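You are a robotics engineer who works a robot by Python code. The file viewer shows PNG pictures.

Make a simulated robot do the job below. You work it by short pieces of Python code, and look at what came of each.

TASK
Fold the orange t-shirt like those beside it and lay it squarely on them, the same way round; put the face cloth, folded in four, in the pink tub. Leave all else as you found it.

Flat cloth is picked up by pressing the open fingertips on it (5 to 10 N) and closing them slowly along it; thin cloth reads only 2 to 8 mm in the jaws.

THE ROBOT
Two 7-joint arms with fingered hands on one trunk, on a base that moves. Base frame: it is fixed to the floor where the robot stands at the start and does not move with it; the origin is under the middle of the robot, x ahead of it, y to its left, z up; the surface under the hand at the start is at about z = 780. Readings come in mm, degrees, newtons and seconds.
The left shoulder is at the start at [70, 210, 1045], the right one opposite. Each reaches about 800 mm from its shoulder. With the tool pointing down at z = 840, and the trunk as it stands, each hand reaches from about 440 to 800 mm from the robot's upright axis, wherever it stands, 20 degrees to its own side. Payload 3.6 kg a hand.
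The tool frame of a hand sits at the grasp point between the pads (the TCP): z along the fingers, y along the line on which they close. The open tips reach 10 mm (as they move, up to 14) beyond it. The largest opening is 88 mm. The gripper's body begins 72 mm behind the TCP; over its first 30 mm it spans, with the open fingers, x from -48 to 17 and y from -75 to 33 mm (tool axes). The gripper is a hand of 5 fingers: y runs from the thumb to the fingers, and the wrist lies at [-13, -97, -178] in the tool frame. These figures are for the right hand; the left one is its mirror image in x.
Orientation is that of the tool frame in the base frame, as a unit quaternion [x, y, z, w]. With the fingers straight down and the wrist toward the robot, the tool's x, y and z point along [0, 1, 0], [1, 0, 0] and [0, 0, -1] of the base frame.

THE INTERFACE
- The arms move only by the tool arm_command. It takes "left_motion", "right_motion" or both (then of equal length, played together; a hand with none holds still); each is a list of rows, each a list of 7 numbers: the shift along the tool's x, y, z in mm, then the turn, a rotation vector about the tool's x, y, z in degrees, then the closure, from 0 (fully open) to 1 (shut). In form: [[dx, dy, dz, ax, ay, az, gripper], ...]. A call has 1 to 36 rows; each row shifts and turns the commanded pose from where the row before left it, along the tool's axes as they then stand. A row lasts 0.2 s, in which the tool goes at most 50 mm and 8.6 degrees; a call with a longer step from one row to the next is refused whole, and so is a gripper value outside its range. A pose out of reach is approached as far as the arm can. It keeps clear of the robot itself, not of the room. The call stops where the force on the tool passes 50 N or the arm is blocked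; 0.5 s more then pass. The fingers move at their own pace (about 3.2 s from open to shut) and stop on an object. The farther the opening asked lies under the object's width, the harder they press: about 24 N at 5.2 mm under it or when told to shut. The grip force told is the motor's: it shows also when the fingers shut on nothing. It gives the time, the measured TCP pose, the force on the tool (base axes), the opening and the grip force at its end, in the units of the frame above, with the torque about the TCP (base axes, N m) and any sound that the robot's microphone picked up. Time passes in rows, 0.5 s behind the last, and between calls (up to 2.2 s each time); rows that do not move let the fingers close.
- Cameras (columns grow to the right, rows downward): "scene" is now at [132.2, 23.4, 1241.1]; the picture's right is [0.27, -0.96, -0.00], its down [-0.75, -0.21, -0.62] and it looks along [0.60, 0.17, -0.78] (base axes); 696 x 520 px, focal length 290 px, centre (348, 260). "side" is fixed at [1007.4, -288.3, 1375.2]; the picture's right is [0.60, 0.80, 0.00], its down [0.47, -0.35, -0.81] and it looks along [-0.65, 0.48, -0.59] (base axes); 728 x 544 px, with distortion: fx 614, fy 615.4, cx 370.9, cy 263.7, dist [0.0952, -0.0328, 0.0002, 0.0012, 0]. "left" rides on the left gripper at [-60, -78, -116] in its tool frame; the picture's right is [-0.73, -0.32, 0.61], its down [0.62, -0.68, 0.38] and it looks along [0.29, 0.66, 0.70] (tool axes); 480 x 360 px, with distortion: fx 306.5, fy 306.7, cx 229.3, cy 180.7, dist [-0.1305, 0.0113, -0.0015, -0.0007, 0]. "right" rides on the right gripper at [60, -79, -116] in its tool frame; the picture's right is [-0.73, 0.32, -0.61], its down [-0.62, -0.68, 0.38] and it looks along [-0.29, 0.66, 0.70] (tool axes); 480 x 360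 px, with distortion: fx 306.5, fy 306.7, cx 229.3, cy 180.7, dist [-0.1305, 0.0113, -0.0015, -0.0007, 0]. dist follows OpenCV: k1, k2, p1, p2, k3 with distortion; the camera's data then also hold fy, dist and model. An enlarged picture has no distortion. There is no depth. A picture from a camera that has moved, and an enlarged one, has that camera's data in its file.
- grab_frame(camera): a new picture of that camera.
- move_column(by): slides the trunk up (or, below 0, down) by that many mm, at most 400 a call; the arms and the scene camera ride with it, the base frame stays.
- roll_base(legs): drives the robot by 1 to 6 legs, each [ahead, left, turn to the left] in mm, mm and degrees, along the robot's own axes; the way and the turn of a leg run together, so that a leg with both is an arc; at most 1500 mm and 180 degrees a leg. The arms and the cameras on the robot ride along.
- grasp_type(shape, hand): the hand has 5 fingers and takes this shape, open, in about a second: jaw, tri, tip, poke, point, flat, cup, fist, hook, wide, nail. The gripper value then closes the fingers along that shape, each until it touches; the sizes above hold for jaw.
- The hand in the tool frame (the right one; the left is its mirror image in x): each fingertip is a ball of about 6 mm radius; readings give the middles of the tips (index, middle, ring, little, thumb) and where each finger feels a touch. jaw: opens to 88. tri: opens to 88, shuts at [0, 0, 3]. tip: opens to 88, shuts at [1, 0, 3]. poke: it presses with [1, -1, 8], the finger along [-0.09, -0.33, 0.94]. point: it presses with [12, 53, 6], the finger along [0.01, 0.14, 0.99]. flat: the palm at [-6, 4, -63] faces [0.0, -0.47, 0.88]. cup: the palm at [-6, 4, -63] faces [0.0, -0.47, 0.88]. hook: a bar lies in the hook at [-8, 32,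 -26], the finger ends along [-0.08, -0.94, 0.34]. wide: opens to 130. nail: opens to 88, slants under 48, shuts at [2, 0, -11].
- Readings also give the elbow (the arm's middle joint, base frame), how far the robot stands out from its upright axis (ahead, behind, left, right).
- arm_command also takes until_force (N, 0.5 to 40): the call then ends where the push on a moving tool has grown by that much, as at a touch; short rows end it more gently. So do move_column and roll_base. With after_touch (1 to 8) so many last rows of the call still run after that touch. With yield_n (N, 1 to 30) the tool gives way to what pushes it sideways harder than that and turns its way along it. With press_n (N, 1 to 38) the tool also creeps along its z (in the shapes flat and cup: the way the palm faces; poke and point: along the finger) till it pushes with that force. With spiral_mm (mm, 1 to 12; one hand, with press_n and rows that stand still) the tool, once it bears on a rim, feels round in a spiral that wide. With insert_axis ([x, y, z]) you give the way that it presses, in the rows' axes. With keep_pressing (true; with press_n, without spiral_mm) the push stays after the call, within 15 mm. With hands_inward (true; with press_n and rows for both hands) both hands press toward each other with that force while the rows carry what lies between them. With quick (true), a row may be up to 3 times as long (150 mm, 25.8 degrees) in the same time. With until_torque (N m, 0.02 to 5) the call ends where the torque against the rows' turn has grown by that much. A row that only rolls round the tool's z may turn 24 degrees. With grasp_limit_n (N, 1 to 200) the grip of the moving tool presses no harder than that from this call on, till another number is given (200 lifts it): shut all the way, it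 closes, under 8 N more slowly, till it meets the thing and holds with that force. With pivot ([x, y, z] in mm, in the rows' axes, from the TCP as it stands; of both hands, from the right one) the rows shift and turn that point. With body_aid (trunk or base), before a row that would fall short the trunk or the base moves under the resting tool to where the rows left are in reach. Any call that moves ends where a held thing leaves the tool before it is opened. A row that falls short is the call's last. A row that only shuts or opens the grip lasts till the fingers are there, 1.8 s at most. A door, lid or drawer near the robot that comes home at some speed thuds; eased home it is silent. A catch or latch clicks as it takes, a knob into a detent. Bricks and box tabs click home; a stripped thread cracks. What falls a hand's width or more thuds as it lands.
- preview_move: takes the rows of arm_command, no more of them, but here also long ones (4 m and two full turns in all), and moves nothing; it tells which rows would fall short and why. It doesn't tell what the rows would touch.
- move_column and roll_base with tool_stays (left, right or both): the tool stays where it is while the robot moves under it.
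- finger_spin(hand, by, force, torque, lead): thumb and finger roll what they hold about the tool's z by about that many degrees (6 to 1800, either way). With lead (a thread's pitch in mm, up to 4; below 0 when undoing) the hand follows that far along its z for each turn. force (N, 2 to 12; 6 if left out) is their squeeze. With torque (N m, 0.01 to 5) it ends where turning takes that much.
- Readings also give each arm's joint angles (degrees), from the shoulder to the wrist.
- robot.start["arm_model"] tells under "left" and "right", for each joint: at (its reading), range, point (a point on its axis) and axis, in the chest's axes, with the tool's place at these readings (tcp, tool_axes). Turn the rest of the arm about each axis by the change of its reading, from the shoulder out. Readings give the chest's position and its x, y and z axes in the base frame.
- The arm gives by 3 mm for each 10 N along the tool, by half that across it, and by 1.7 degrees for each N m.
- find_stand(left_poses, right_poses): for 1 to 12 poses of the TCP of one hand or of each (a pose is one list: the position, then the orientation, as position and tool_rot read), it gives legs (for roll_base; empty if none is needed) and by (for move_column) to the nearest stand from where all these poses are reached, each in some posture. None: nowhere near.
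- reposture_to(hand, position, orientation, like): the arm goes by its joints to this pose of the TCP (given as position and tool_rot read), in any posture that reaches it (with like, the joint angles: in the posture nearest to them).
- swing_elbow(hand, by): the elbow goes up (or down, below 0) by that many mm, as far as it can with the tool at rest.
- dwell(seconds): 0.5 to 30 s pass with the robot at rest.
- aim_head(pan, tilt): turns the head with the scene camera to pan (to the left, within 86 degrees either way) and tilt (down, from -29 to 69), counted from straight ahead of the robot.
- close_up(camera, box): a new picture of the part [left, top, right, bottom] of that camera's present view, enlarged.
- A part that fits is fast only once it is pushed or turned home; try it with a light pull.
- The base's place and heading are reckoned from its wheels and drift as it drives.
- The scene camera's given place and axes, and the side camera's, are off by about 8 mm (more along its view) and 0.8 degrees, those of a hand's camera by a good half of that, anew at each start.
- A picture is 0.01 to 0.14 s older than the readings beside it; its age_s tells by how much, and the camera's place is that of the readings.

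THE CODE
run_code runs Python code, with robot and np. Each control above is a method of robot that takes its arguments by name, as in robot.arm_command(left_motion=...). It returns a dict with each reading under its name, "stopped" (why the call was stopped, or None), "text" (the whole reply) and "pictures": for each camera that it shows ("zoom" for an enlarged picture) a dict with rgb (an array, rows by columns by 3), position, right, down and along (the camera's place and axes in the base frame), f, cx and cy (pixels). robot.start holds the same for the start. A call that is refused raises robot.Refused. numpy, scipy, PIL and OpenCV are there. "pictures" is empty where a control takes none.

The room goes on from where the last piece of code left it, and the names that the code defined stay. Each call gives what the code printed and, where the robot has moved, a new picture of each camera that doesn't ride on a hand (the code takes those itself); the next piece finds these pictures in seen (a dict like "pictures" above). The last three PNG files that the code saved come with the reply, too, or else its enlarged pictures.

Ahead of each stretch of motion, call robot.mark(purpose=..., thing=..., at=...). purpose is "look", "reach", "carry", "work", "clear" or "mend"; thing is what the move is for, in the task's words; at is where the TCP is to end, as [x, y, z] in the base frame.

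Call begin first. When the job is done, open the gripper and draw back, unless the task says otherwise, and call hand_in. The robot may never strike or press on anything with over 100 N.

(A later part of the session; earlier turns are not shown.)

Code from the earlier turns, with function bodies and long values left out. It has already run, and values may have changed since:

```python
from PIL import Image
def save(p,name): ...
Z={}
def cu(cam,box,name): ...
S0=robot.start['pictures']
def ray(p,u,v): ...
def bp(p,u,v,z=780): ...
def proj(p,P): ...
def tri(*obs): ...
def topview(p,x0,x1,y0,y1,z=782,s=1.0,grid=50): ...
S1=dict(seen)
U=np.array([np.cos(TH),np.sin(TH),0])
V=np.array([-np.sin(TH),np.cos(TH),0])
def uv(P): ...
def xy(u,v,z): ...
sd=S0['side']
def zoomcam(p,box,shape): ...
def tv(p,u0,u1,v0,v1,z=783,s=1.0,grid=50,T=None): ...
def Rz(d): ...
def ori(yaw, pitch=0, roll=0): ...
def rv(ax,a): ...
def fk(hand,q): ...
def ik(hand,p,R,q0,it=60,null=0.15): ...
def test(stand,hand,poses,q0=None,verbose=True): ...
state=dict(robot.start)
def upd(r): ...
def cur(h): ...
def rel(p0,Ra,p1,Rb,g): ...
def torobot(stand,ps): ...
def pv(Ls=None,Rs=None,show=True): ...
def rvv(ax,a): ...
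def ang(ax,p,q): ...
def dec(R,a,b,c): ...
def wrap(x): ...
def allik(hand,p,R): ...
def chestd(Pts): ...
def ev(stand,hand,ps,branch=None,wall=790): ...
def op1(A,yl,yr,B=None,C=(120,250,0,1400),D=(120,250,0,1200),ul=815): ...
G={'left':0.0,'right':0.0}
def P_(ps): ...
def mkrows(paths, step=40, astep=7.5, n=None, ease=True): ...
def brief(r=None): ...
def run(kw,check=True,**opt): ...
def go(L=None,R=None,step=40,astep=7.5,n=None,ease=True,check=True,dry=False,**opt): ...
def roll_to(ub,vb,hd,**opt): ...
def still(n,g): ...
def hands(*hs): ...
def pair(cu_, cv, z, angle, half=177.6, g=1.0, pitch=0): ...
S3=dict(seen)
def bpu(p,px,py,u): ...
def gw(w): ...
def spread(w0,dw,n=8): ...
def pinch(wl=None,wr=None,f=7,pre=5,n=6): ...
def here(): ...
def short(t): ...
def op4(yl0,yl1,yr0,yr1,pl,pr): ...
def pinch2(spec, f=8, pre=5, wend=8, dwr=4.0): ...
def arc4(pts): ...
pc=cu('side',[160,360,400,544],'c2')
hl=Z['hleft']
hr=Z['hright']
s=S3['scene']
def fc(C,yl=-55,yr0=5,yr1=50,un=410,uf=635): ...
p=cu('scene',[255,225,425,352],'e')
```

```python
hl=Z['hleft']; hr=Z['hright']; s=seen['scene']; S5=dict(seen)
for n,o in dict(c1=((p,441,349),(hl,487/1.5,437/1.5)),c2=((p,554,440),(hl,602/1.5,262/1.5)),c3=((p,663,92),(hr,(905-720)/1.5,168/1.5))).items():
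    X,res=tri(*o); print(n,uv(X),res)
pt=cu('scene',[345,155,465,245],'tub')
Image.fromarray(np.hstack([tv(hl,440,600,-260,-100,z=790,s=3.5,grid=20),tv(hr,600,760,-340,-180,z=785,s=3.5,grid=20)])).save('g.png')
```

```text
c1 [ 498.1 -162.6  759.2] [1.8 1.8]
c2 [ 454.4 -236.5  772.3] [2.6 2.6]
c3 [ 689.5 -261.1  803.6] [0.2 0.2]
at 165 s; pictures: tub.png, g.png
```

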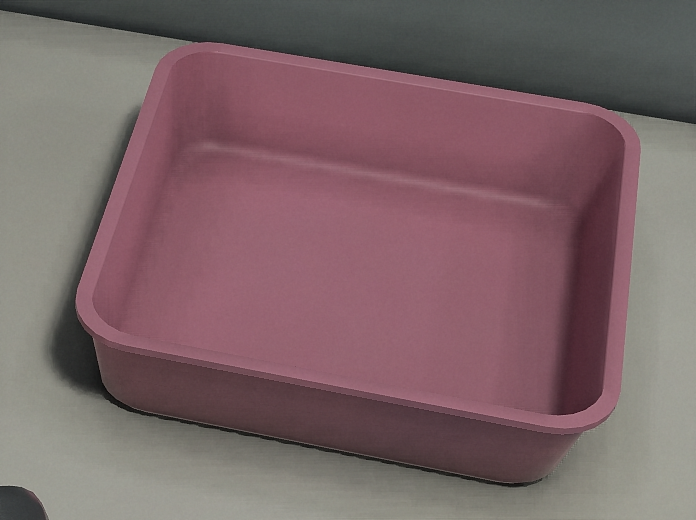

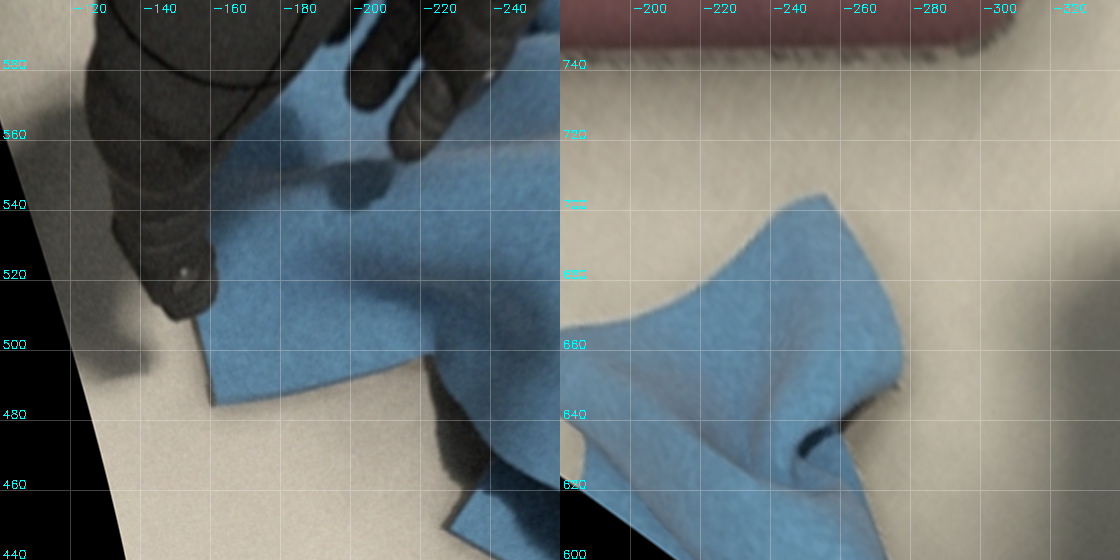

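```python
robot.mark(purpose='work',thing='face cloth',at=[float(x) for x in xy(515,-185,793)])
r=go(L=[(515,-185,798,-42,0,gw(42))],step=12)
pinch2({'left':(42,0)},f=7)
hands('left')
cu('side',[160,330,400,544],'f')
```

```text
left uvz [ 514.7 -184.2  798.3] yaw -42.1 tilt 0.2 F [0.2 0.4 0.3] w 42.0 gf 0.0 q [ 51.  22. -86.  96.  38. -48.  23.] elb [ 282.  125. 1031.]
right uvz [ 589.9 -370.1  915.1] yaw 10.0 tilt 0.2 F [-0.1 -0.6 -0.3] w 42.5 gf 0.1 q [  87.   68. -112.  126. -146.   60.  -97.] elb [ 399. -656. 1197.]
base [  70.2 -242.5] hd 15.4 chest z 1216.0 t 166.7 stopped None
  > left joints allow a turn about the tool's z of: [100.0, -50.0]
touch [('left', 791.9, [-0.1, 0.0, 4.8], 42.1)]
left uvz [ 516.4 -184.4  791.3] yaw -42.1 tilt 0.4 F [1.4 1.5 9.2] w 8.3 gf 23.8 q [ 50.  22. -86.  94.  38. -47.  23.] elb [ 280.  122. 1027.]
right uvz [ 589.8 -369.9  915.3] yaw 10.0 tilt 0.2 F [-0.2 -0.3 -0.6] w 42.5 gf 0.0 q [  87.   68. -112.  126. -146.   60.  -97.] elb [ 400. -656. 1197.]
base [  70.3 -242.5] hd 15.4 chest z 1216.1 t 172.8 stopped None
  > left_mean force: [0.64, -0.31, 6.76]
  > right_mean force: [-0.09, -0.38, -0.39]
  > left joints allow a turn about the tool's z of: [100.0, -50.0]
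at 173 s; pictures: scene, side, hands.png, f.png
```

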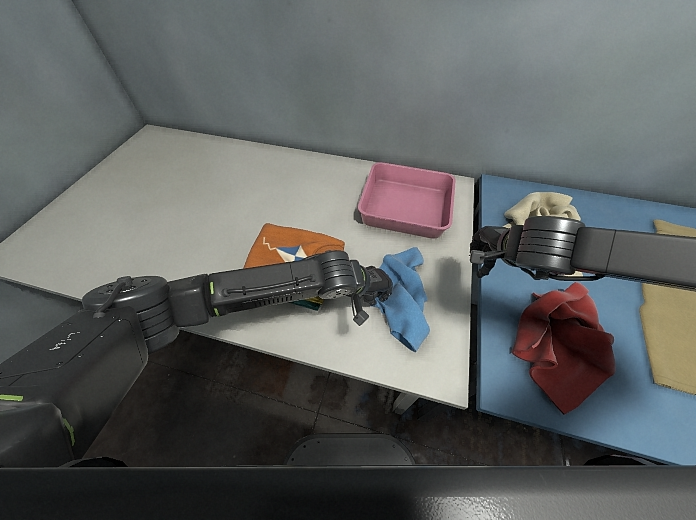

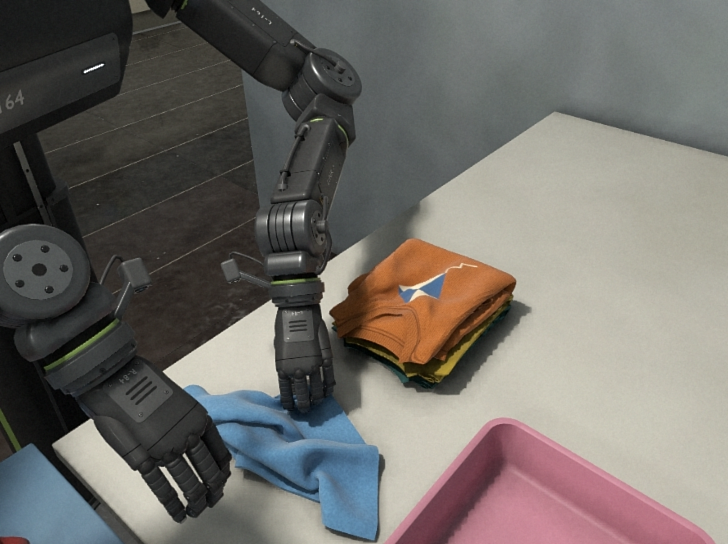

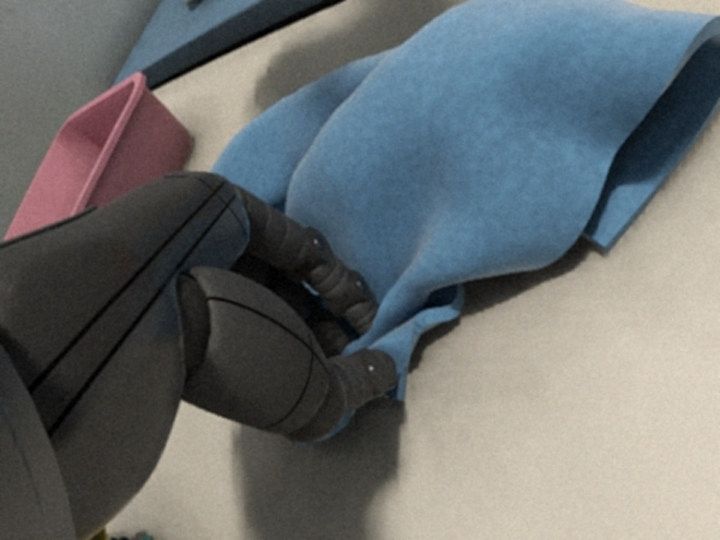

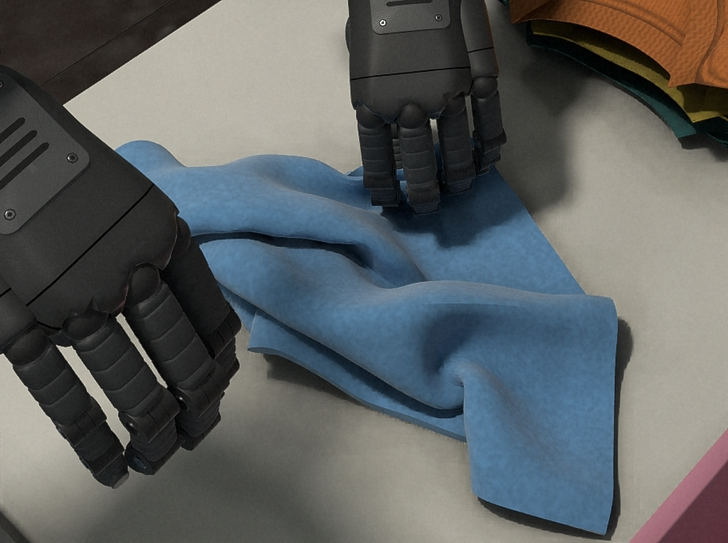

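```python
robot.mark(purpose='work',thing='face cloth',at=[float(x) for x in xy(412,-175,806)])
r=go(L=[(500,-183,804,-43,0,1),(412,-175,806,-48,0,1)],R=[(595,-360,912,10,0,gw(44)),(610,-315,900,10,0,gw(44))],step=16)
hands()
pf=cu('side',[150,310,410,520],'f')
p=cu('scene',[335,235,465,385],'e')
```

```text
left uvz [ 411.1 -175.2  803.6] yaw -47.8 tilt 0.3 F [0.3 0.1 0.3] w 5.1 gf 24.0 q [ 44.  33. -88. 116.  30. -52.  26.] elb [ 228.  167. 1021.]
right uvz [ 610.4 -315.1  899.7] yaw 10.0 tilt 0.5 F [ 0.1 -0.2  0.1] w 42.5 gf 0.1 q [  85.   56. -111.  118. -145.   62.  -92.] elb [ 445. -605. 1190.]
base [  70.2 -242.5] hd 15.4 chest z 1217.3 t 175.1 stopped None
  > left joints allow a turn about the tool's z of: [210.0, -40.0]
  > right joints allow a turn about the tool's z of: [110.0, -40.0]
at 175 s; pictures: scene, side, hands.png, f.png, e.png
```

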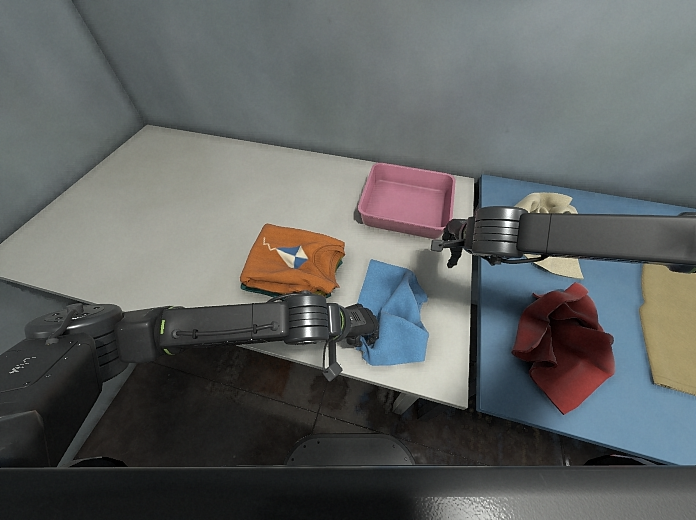

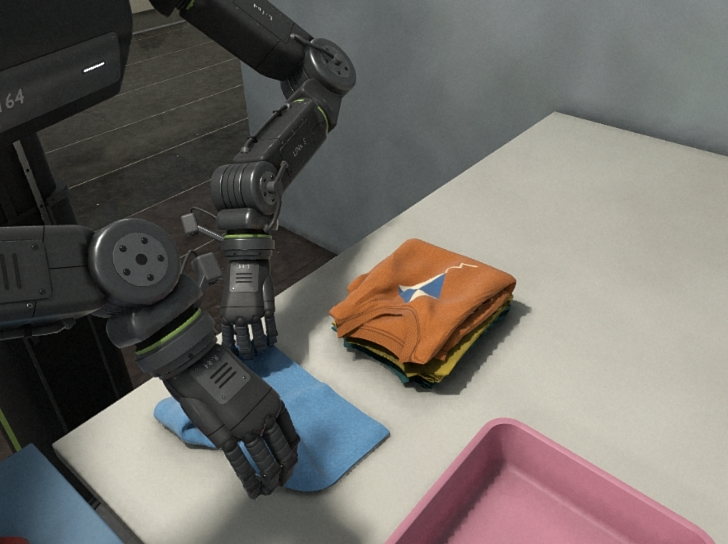

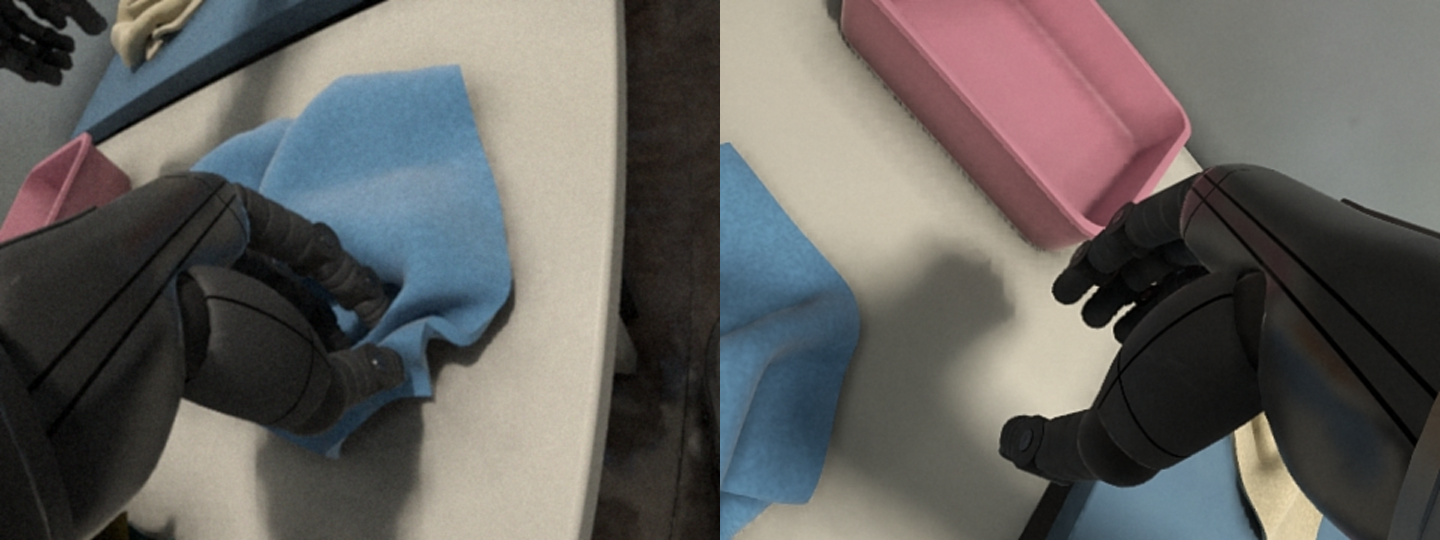

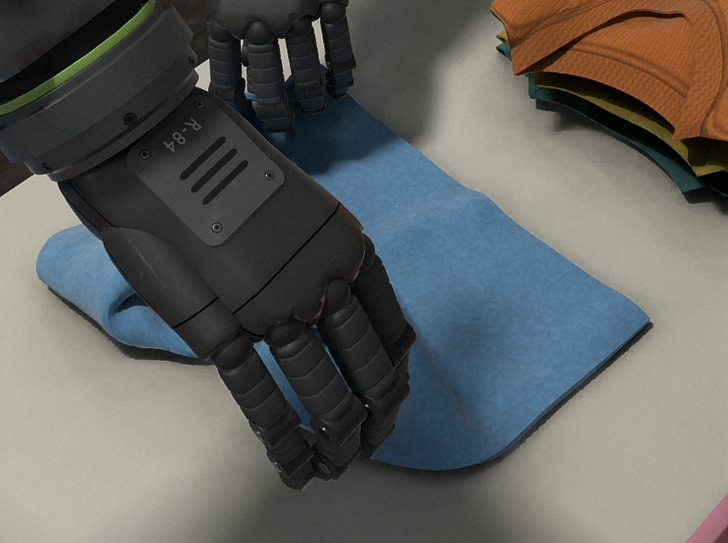

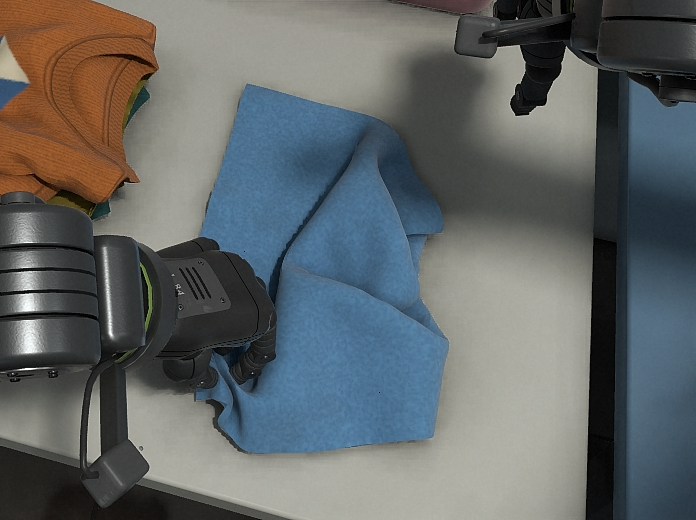

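```python
hr=Z['hright']
print(uv(bp(p,247,84,785)),uv(bp(hr,(730-720)/1.5,143/1.5,785)),uv(bp(pf,650,318,785)))
Image.fromarray(tv(p,350,700,-380,-100,z=786,s=2.2,grid=20)).save('g.png')
```

```text
[ 635.5 -151.2  785. ] [ 634.  -146.6  785. ] [ 626.6 -137.7  785. ]
at 175 s; pictures: g.png
```

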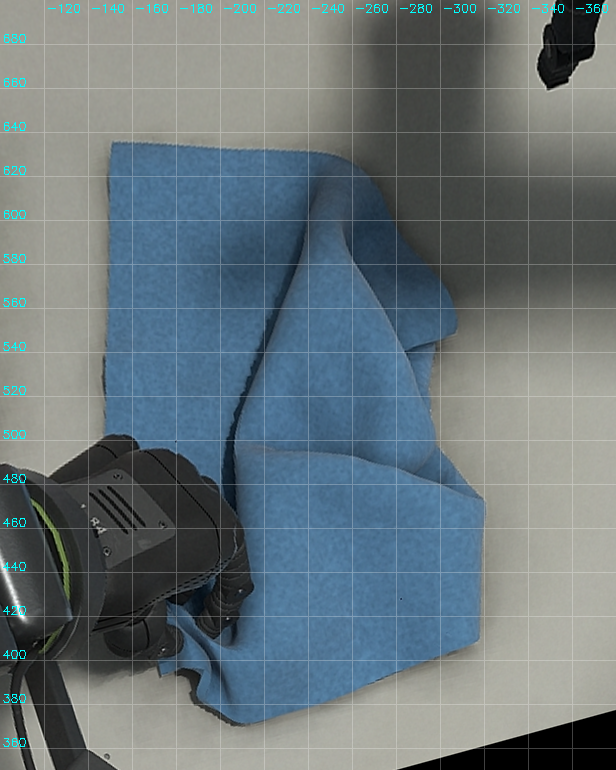

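```python
robot.mark(purpose='reach',thing='face cloth',at=[float(x) for x in xy(603,-176,793)])
r=go(R=[(606,-200,860,32,0,gw(42)),(603,-176,820,38,0,gw(42)),(603,-176,795,38,0,gw(42))],step=22)
robot.mark(purpose='work',thing='face cloth',at=[float(x) for x in xy(590,-186,791)])
pinch2({'right':(42,-1)},f=7)
hands()
pf=cu('side',[180,300,440,510],'f')
```

```text
left uvz [ 411.  -174.7  803.5] yaw -47.8 tilt 0.4 F [ 0.3 -0.2  0.5] w 3.6 gf 24.3 q [ 44.  33. -88. 116.  30. -52.  26.] elb [ 228.  167. 1021.]
right uvz [ 602.6 -175.7  796.1] yaw 38.0 tilt 0.0 F [ 0.4 -0.3  0.2] w 42.8 gf 0.0 q [  74.   31. -114.   94. -151.   41. -104.] elb [ 484. -490. 1130.]
base [  70.2 -242.5] hd 15.4 chest z 1216.5 t 178.7 stopped None
  > right joints allow a turn about the tool's z of: [120.0, -30.0]
touch [('right', 792.0, [-0.2, -0.7, 6.5], 42.4)]
left uvz [ 410.5 -174.6  803.6] yaw -47.8 tilt 0.3 F [ 0.  -0.2  0.6] w 3.6 gf 23.9 q [ 44.  33. -88. 116.  30. -52.  26.] elb [ 228.  167. 1021.]
right uvz [ 589.7 -185.1  791.8] yaw 38.0 tilt 0.5 F [0.3 1.4 6.4] w 0.0 gf 24.3 q [  73.   33. -114.   97. -154.   42. -102.] elb [ 479. -502. 1125.]
base [  70.2 -242.5] hd 15.4 chest z 1216.5 t 184.2 stopped None
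  > left_mean force: [0.33, 0.18, 0.53]
  > right_mean force: [1.23, 1.0, 6.28]
  > right joints allow a turn about the tool's z of: [130.0, -40.0]
at 185 s; pictures: scene, side, hands.png, f.png
```

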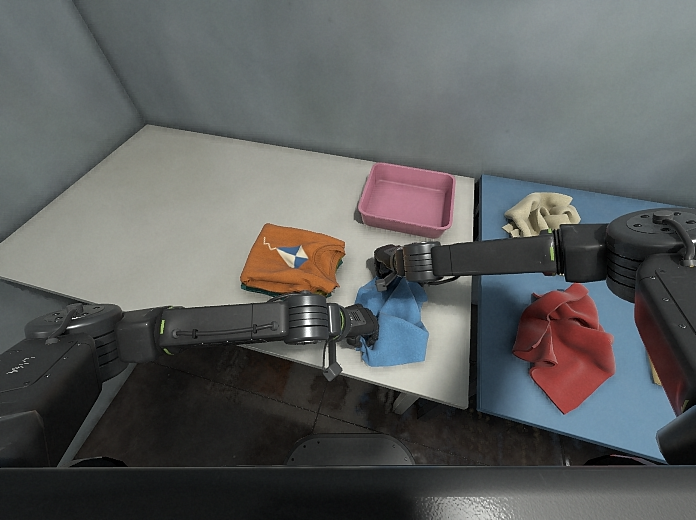

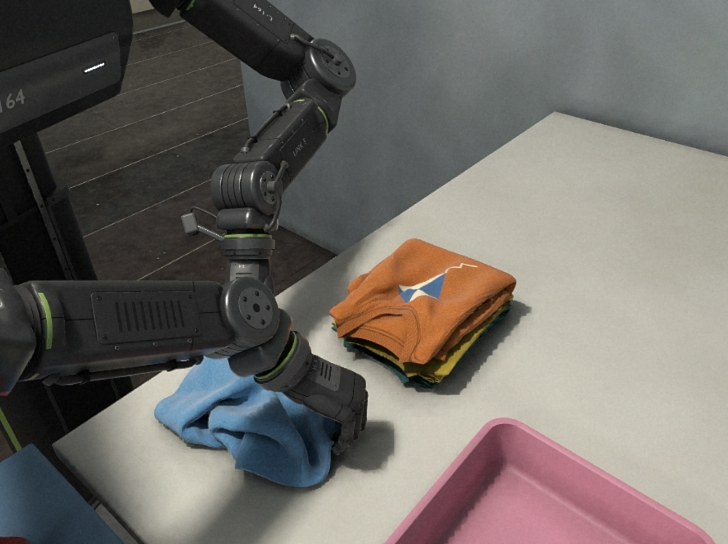

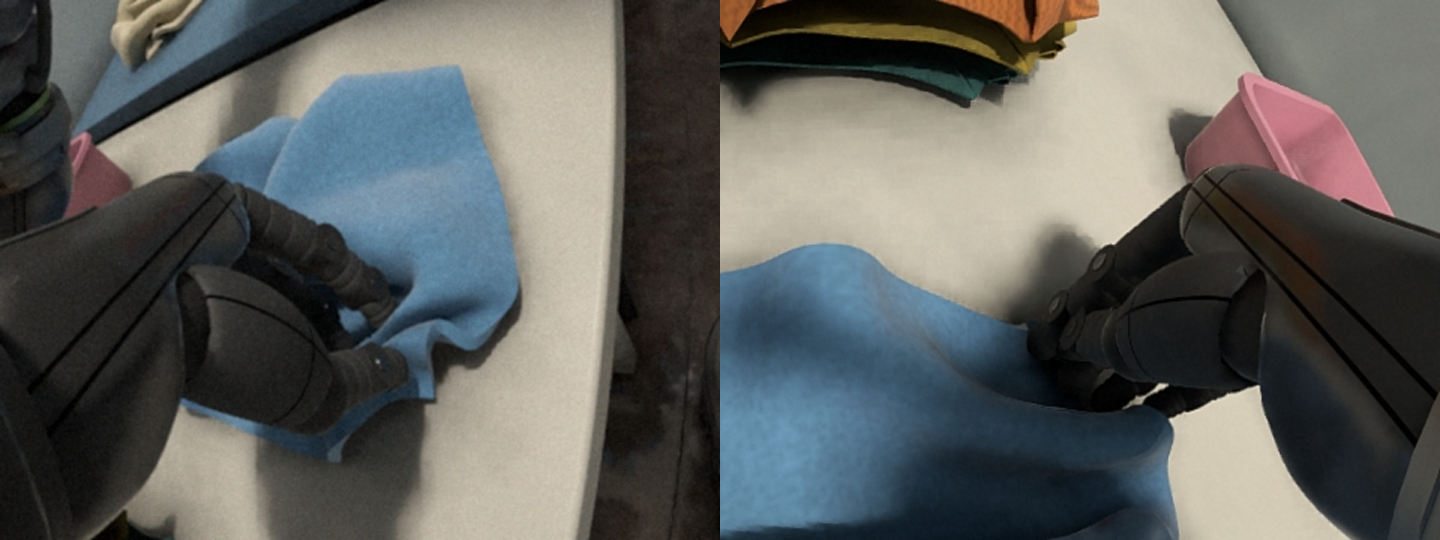

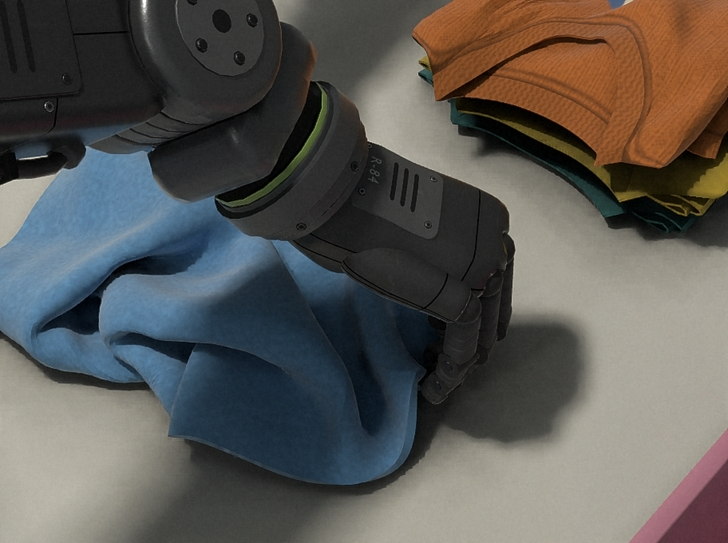

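```python
robot.mark(purpose='mend',thing='face cloth',at=[float(x) for x in xy(585,-195,850)])
r=go(R=[(591,-184,820,38,0,0.95),(590,-200,858,36,2,gw(48))],n=8)
hands('right')
pf=cu('side',[180,330,440,525],'f')
Image.fromarray(np.hstack([tv(Z['hright'],480,680,-300,-100,z=788,s=3,grid=20),tv(pf,480,680,-290,-90,z=788,s=3,grid=20)])).save('g.png')
```

```text
left uvz [ 410.7 -174.8  803.3] yaw -47.8 tilt 0.4 F [0.3 0.7 0.3] w 3.6 gf 24.2 q [ 44.  33. -88. 116.  30. -52.  26.] elb [ 228.  167. 1021.]
right uvz [ 590.3 -200.9  855.3] yaw 36.1 tilt 1.8 F [ 0.1  0.3 -0.6] w 46.5 gf 0.0 q [  80.   40. -112.  108. -150.   48. -103.] elb [ 479. -533. 1160.]
base [  70.2 -242.5] hd 15.4 chest z 1216.5 t 187.3 stopped None
  > right joints allow a turn about the tool's z of: [140.0, -40.0]
at 187 s; pictures: scene, side, hands.png, f.png, g.png
```

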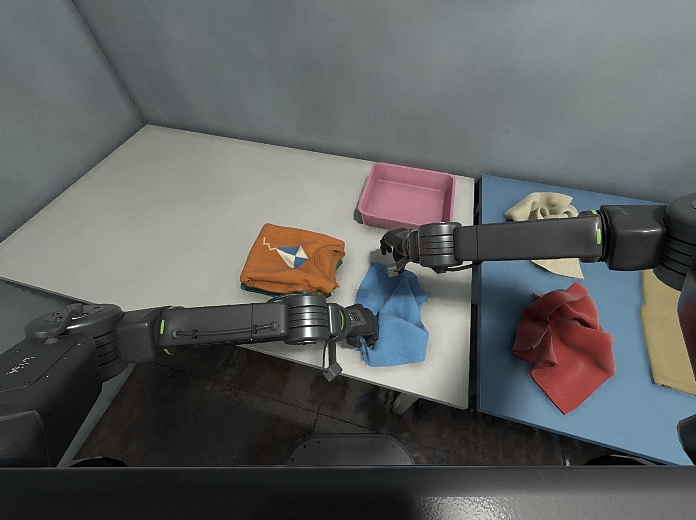

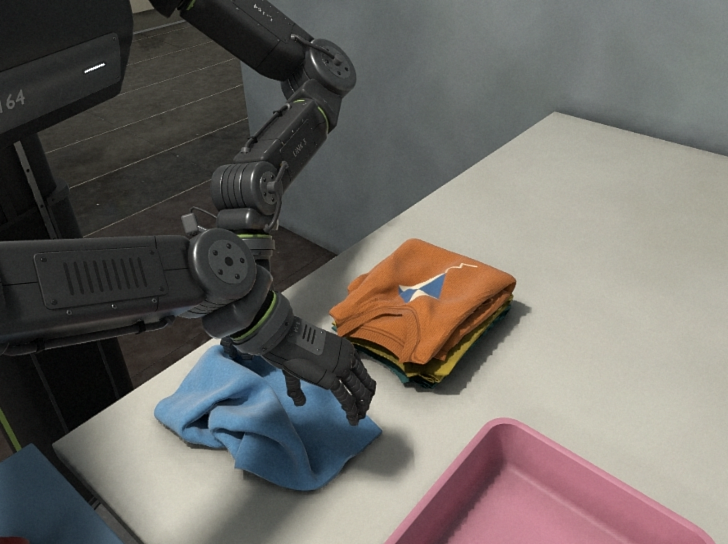

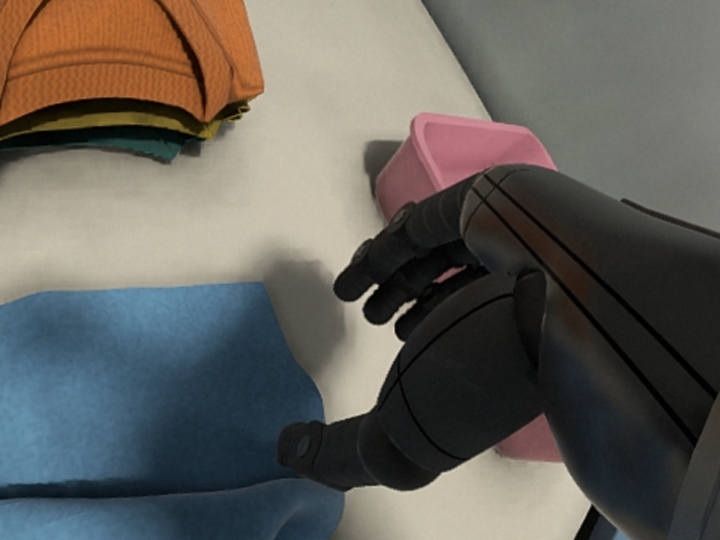

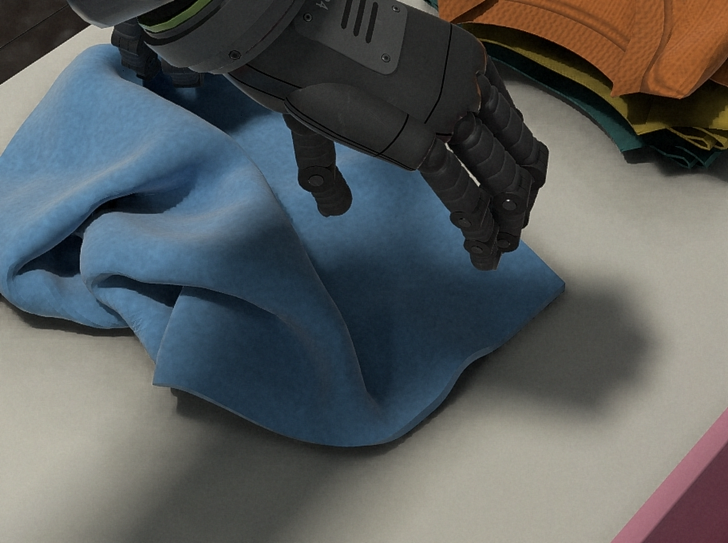

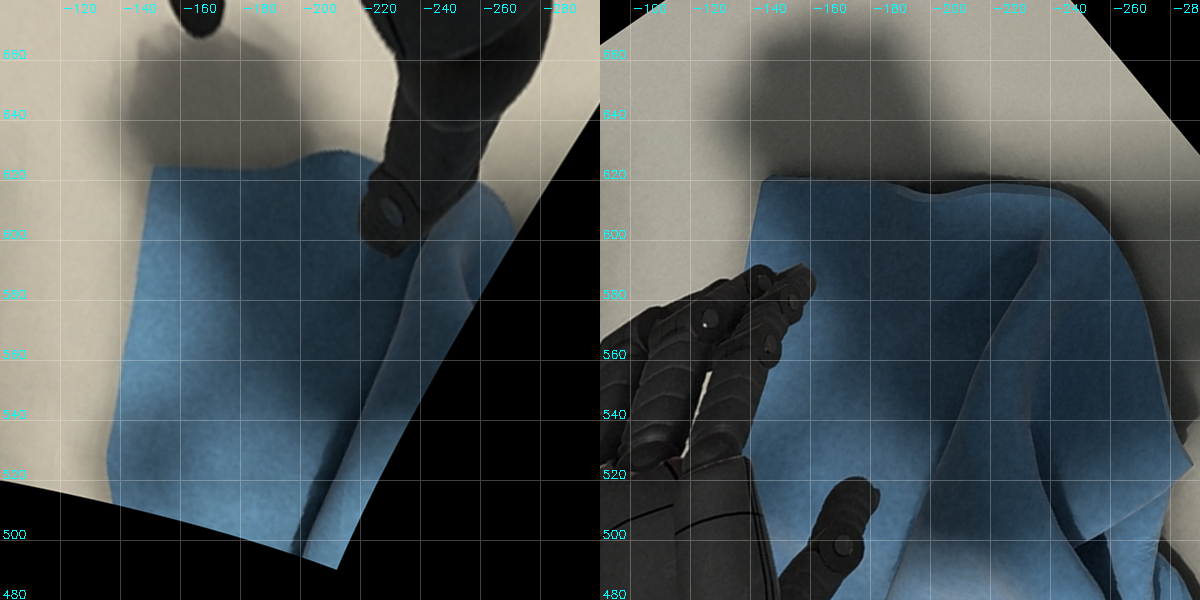

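```python
robot.mark(purpose='mend',thing='face cloth',at=[float(x) for x in xy(589,-181,792)])
r=go(R=[(590,-180,820,35,1.2,gw(52)),(589,-181,795,35,1.2,gw(52))],step=16)
print(state['right_fingertips'])
r=upd(robot.arm_command(right_motion=still(7,gw(52)),press_n=10)); brief(r)
print(r['text'].split('right_position')[1][:600])
```

```text
left uvz [ 410.6 -174.8  803.3] yaw -47.8 tilt 0.4 F [0.5 0.  0.4] w 3.6 gf 24.0 q [ 44.  33. -88. 116.  30. -52.  26.] elb [ 228.  167. 1021.]
right uvz [ 588.7 -180.6  794.7] yaw 34.8 tilt 1.2 F [-0.1  0.3  0.4] w 52.3 gf 0.1 q [  71.   33. -112.   98. -156.   46.  -99.] elb [ 478. -499. 1119.]
base [  70.2 -242.5] hd 15.4 chest z 1216.5 t 188.8 stopped None
  > right joints allow a turn about the tool's z of: [130.0, -50.0]
[[5.3, 32.3, 4.4], [-9.5, 32.7, 3.4], [-23.2, 31.8, 1.3], [-36.3, 33.7, -10.0], [-0.3, -32.9, 2.2]]
left uvz [ 410.1 -174.8  803.5] yaw -47.8 tilt 0.3 F [0.4 0.4 0.5] w 3.6 gf 24.2 q [ 44.  33. -88. 116.  30. -52.  26.] elb [ 228.  167. 1021.]
right uvz [ 589.1 -180.4  791.9] yaw 34.9 tilt 1.1 F [-0.3 -1.1 11. ] w 52.8 gf 0.1 q [  71.   33. -112.   97. -156.   45.  -99.] elb [ 478. -498. 1118.]
base [  70.2 -242.5] hd 15.4 chest z 1216.5 t 190.7 stopped None
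  > left_mean force: [0.35, 0.21, 0.51]
  > right_mean force: [0.04, -0.41, 8.08]
  > right joints allow a turn about the tool's z of: [130.0, -50.0]
: [614.9, -37.9, 791.9]
right_tool_rot: [0.355, 0.935, 0.009, 0.003]
right_contact_force: [-0.3, -1.1, 11.0]
right_mean force: [0.04, -0.41, 8.08]
right_torque: [-0.08, 0.02, 0.01]
right_grip_width: 52.8
right_finger_force: 0.1
right_shape: jaw
right_fingertips: [[5.3, 32.3, 4.4], [-9.1, 31.3, 4.0], [-23.2, 31.8, 1.3], [-36.3, 33.7, -10.0], [0.3, -33.0, 3.5]]
right_joint angles: [71.0, 32.7, -111.8, 96.7, -156.2, 45.4, -99.4]
right_elbow: [581.0, -373.0, 1118.0]
right joints allow a turn about the tool's z of: [130.0, -50.0]
trunk travel left (down, up): [-752.0, 188.0]
robot x, y, heading: [1
at 191 s; pictures: scene, side
```

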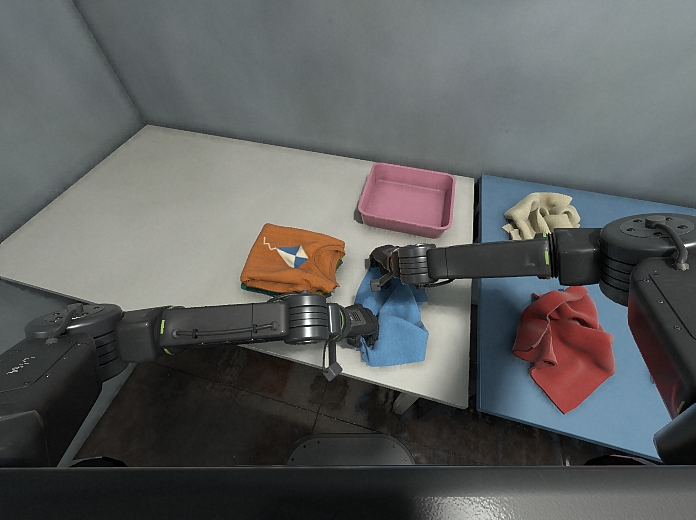

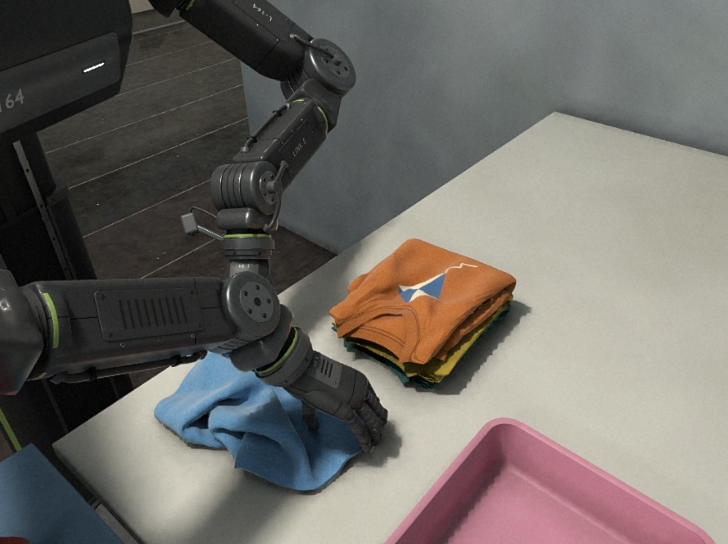

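```python
rows=[[0,0,0,0,0,0,float(g)] for g in list(np.linspace(gw(52),1,9)[1:])+[1]]
r=upd(robot.arm_command(right_motion=rows,press_n=10)); brief(r); G['right']=1.0
hands()
pf=cu('side',[180,300,440,510],'f')
```

```text
left uvz [ 410.2 -174.8  803.5] yaw -47.8 tilt 0.3 F [0.4 0.1 0.1] w 3.5 gf 23.6 q [ 44.  33. -88. 116.  30. -52.  26.] elb [ 228.  167. 1021.]
right uvz [ 589.1 -179.2  791.9] yaw 34.8 tilt 1.8 F [-0.2 -0.2  6.3] w 0.0 gf 0.0 q [  71.   33. -111.   97. -157.   45.  -99.] elb [ 477. -499. 1116.]
base [  70.2 -242.5] hd 15.4 chest z 1216.4 t 195.6 stopped stopped in row 9 (right hand): the held thing left the tool; the commanded pose is now the measured one
  > left_mean force: [0.65, 0.23, 0.27]
  > right_mean force: [1.18, 0.49, 9.24]
  > right joints allow a turn about the tool's z of: [130.0, -50.0]
  > stopped in row 9 (right hand): the held thing left the tool; the commanded pose is now the measured one
at 196 s; pictures: scene, side, hands.png, f.png
```

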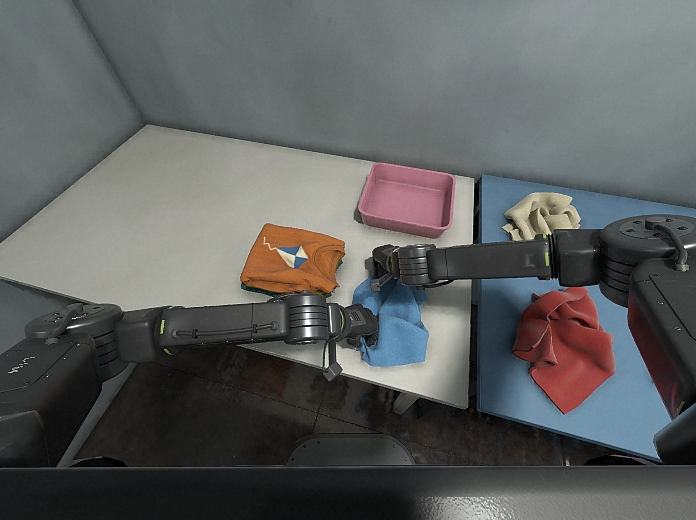

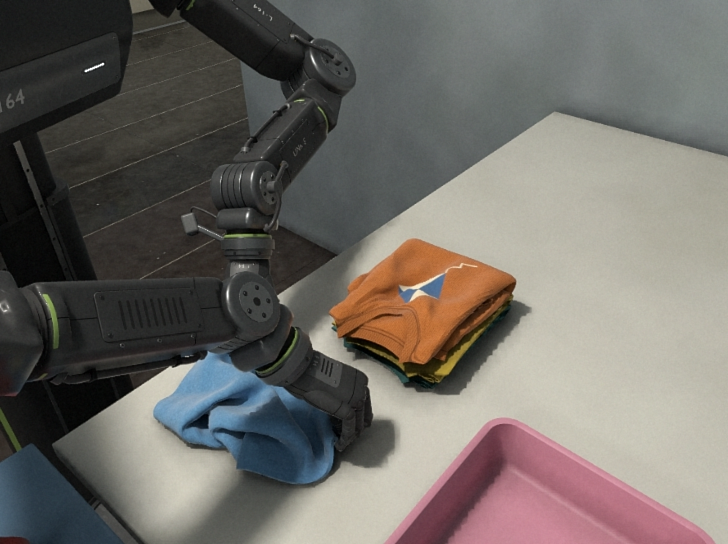

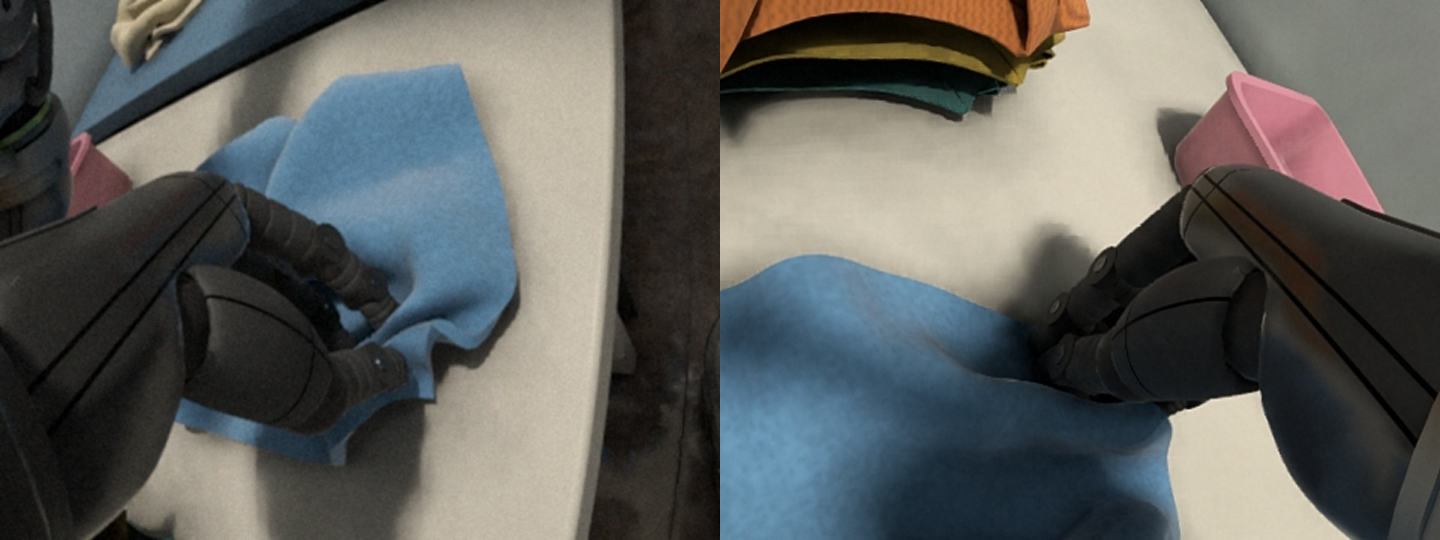

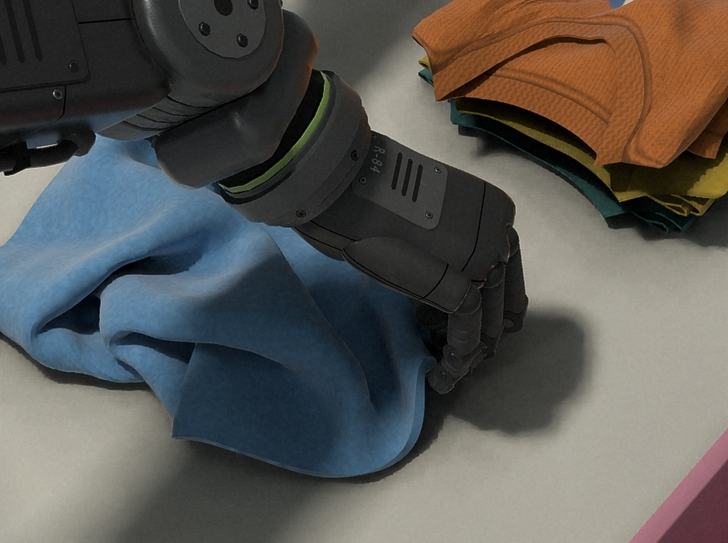

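```python
robot.mark(purpose='mend',thing='face cloth',at=[float(x) for x in xy(590,-190,835)])
r=go(R=[(590,-180,818,35,-3,0.95),(592,-190,838,35,-18,gw(58))],n=9)
r=upd(robot.dwell(seconds=0.5))
hands('right')
pf=cu('side',[180,330,440,525],'f')
Image.fromarray(np.hstack([tv(Z['hright'],480,680,-300,-100,z=786,s=3,grid=20),tv(pf,480,680,-290,-90,z=786,s=3,grid=20)])).save('g.png')
print(state['right_fingertips'])
```

```text
left uvz [ 410.6 -174.7  803.3] yaw -47.8 tilt 0.4 F [0.1 0.6 0.2] w 3.5 gf 23.9 q [ 44.  33. -88. 116.  30. -52.  26.] elb [ 228.  167. 1020.]
right uvz [ 592.4 -189.9  835.9] yaw 35.0 tilt 18.3 F [ 0.8 -1.8 -2.1] w 58.0 gf 0.0 q [  83.   28. -114.   91. -114.   51. -125.] elb [ 496. -471. 1172.]
base [  70.2 -242.5] hd 15.4 chest z 1216.6 t 198.3 stopped None
  > right joints allow a turn about the tool's z of: [90.0, -20.0]
[[4.9, 35.2, 4.5], [-9.7, 34.4, 2.6], [-22.7, 34.9, 0.2], [-34.7, 36.5, -10.2], [-0.1, -35.8, 2.1]]
at 199 s; pictures: scene, side, hands.png, f.png, g.png
```

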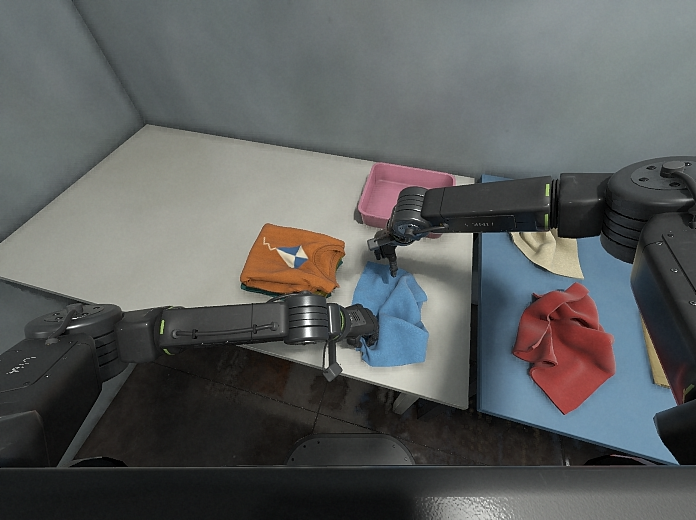

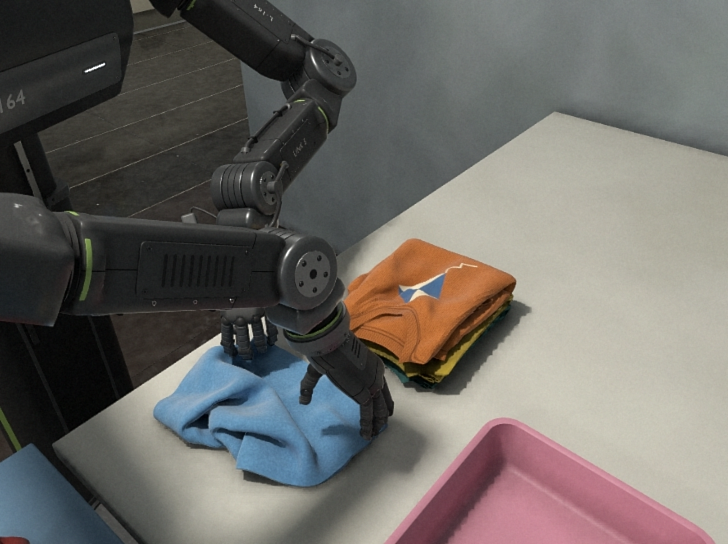

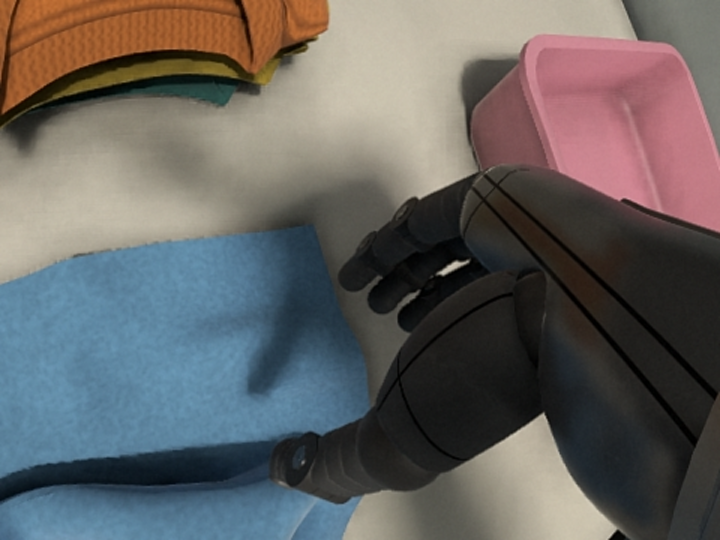

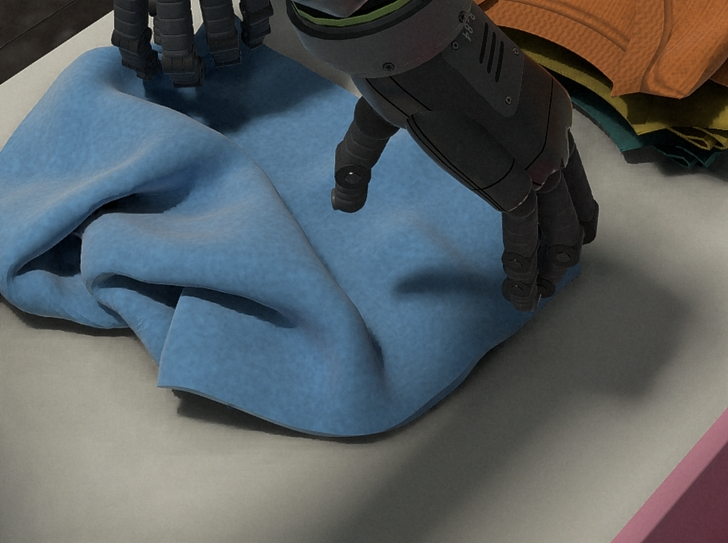

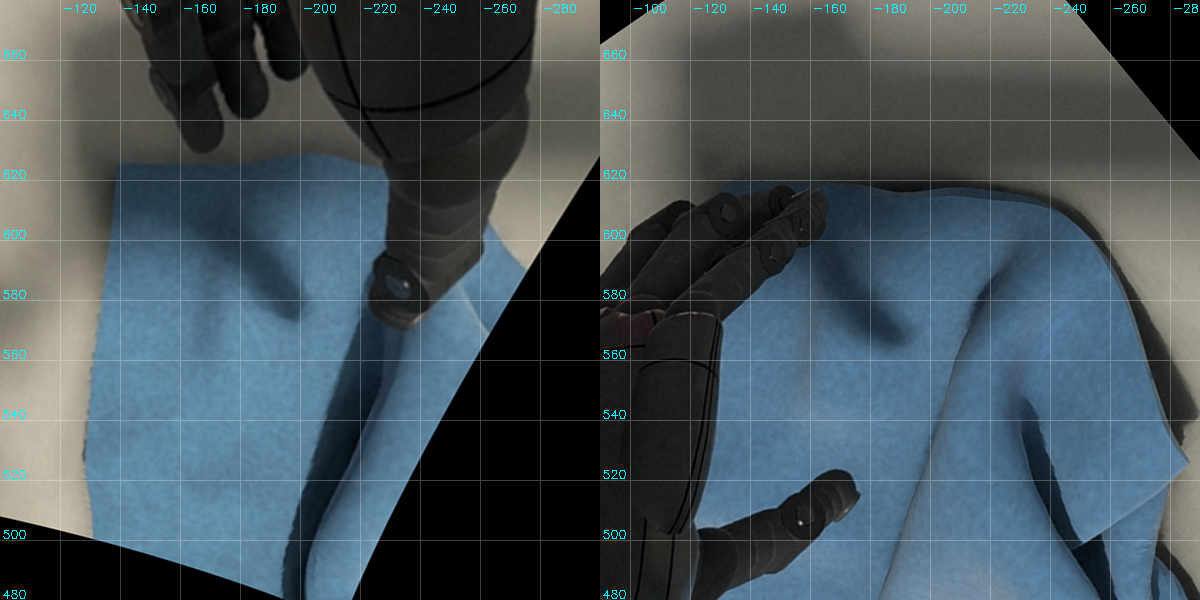

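```python
def tcp_for(F,yaw,pitch,w,zt=787.5):
    # TCP so that the fingers' line (tool x=0) is at F=(u,v), tip centres at height zt
    R=ori(yaw,pitch); return uv(xy(F[0],F[1],zt)-R@np.array([0,w/2+6,3.8]))
YW=30; W=56; dirv=np.array([np.cos(np.radians(YW)),np.sin(np.radians(YW))]); F0=np.array([614.,-153.]); F1=F0-15*dirv
t0=tcp_for(F0,YW,-20,W,805); t1=tcp_for(F0,YW,-20,W,790)
robot.mark(purpose='mend',thing='face cloth',at=[float(x) for x in xy(*tcp_for(F1,YW,0,W))])
r=go(R=[(*t0,YW,-20,gw(W)),(*t1,YW,-20,gw(W))],L=[(410,-175,803,-48,8,1),(410,-175,803,-48,15,1)],step=10,astep=4)
Rt=ori(YW,-20); dn=Rt.T@np.array([0,0,-1.]); push=Rt.T@(-(dirv[0]*U+dirv[1]*V))
rows=still(5,gw(W))+[[*[float(x) for x in push*3],0,0,0,gw(W)] for i in range(5)]
r=upd(robot.arm_command(right_motion=rows,press_n=5)); brief(r)
hands('right')
pf=cu('side',[180,330,440,525],'f')
```

```text
left uvz [ 409.9 -174.2  802.8] yaw -48.0 tilt 15.0 F [-0.1  0.4  0.6] w 1.8 gf 24.0 q [ 34.  40. -84. 117.  16. -34.  28.] elb [ 178.  185. 1008.]
right uvz [ 587.3 -168.3  805.5] yaw 30.1 tilt 20.0 F [ 0.5 -1.8 -1.7] w 57.2 gf 0.1 q [  79.   22. -114.   84. -115.   52. -120.] elb [ 495. -441. 1151.]
base [  70.2 -242.5] hd 15.4 chest z 1216.6 t 200.7 stopped None
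  > left joints allow a turn about the tool's z of: [50.0, -90.0]
  > right joints allow a turn about the tool's z of: [80.0, -30.0]
left uvz [ 409.8 -174.2  802.9] yaw -47.9 tilt 15.1 F [0.1 0.7 0.7] w 1.8 gf 24.0 q [ 34.  40. -84. 117.  16. -34.  28.] elb [ 178.  185. 1008.]
right uvz [ 574.5 -175.4  803.6] yaw 30.1 tilt 19.7 F [ 2.2 -0.7  2.2] w 57.2 gf 0.1 q [  79.   24. -115.   88. -118.   52. -117.] elb [ 495. -450. 1151.]
base [  70.2 -242.5] hd 15.4 chest z 1216.5 t 203.4 stopped None
  > right joints allow a turn about the tool's z of: [80.0, -30.0]
at 203 s; pictures: scene, side, hands.png, f.png
```

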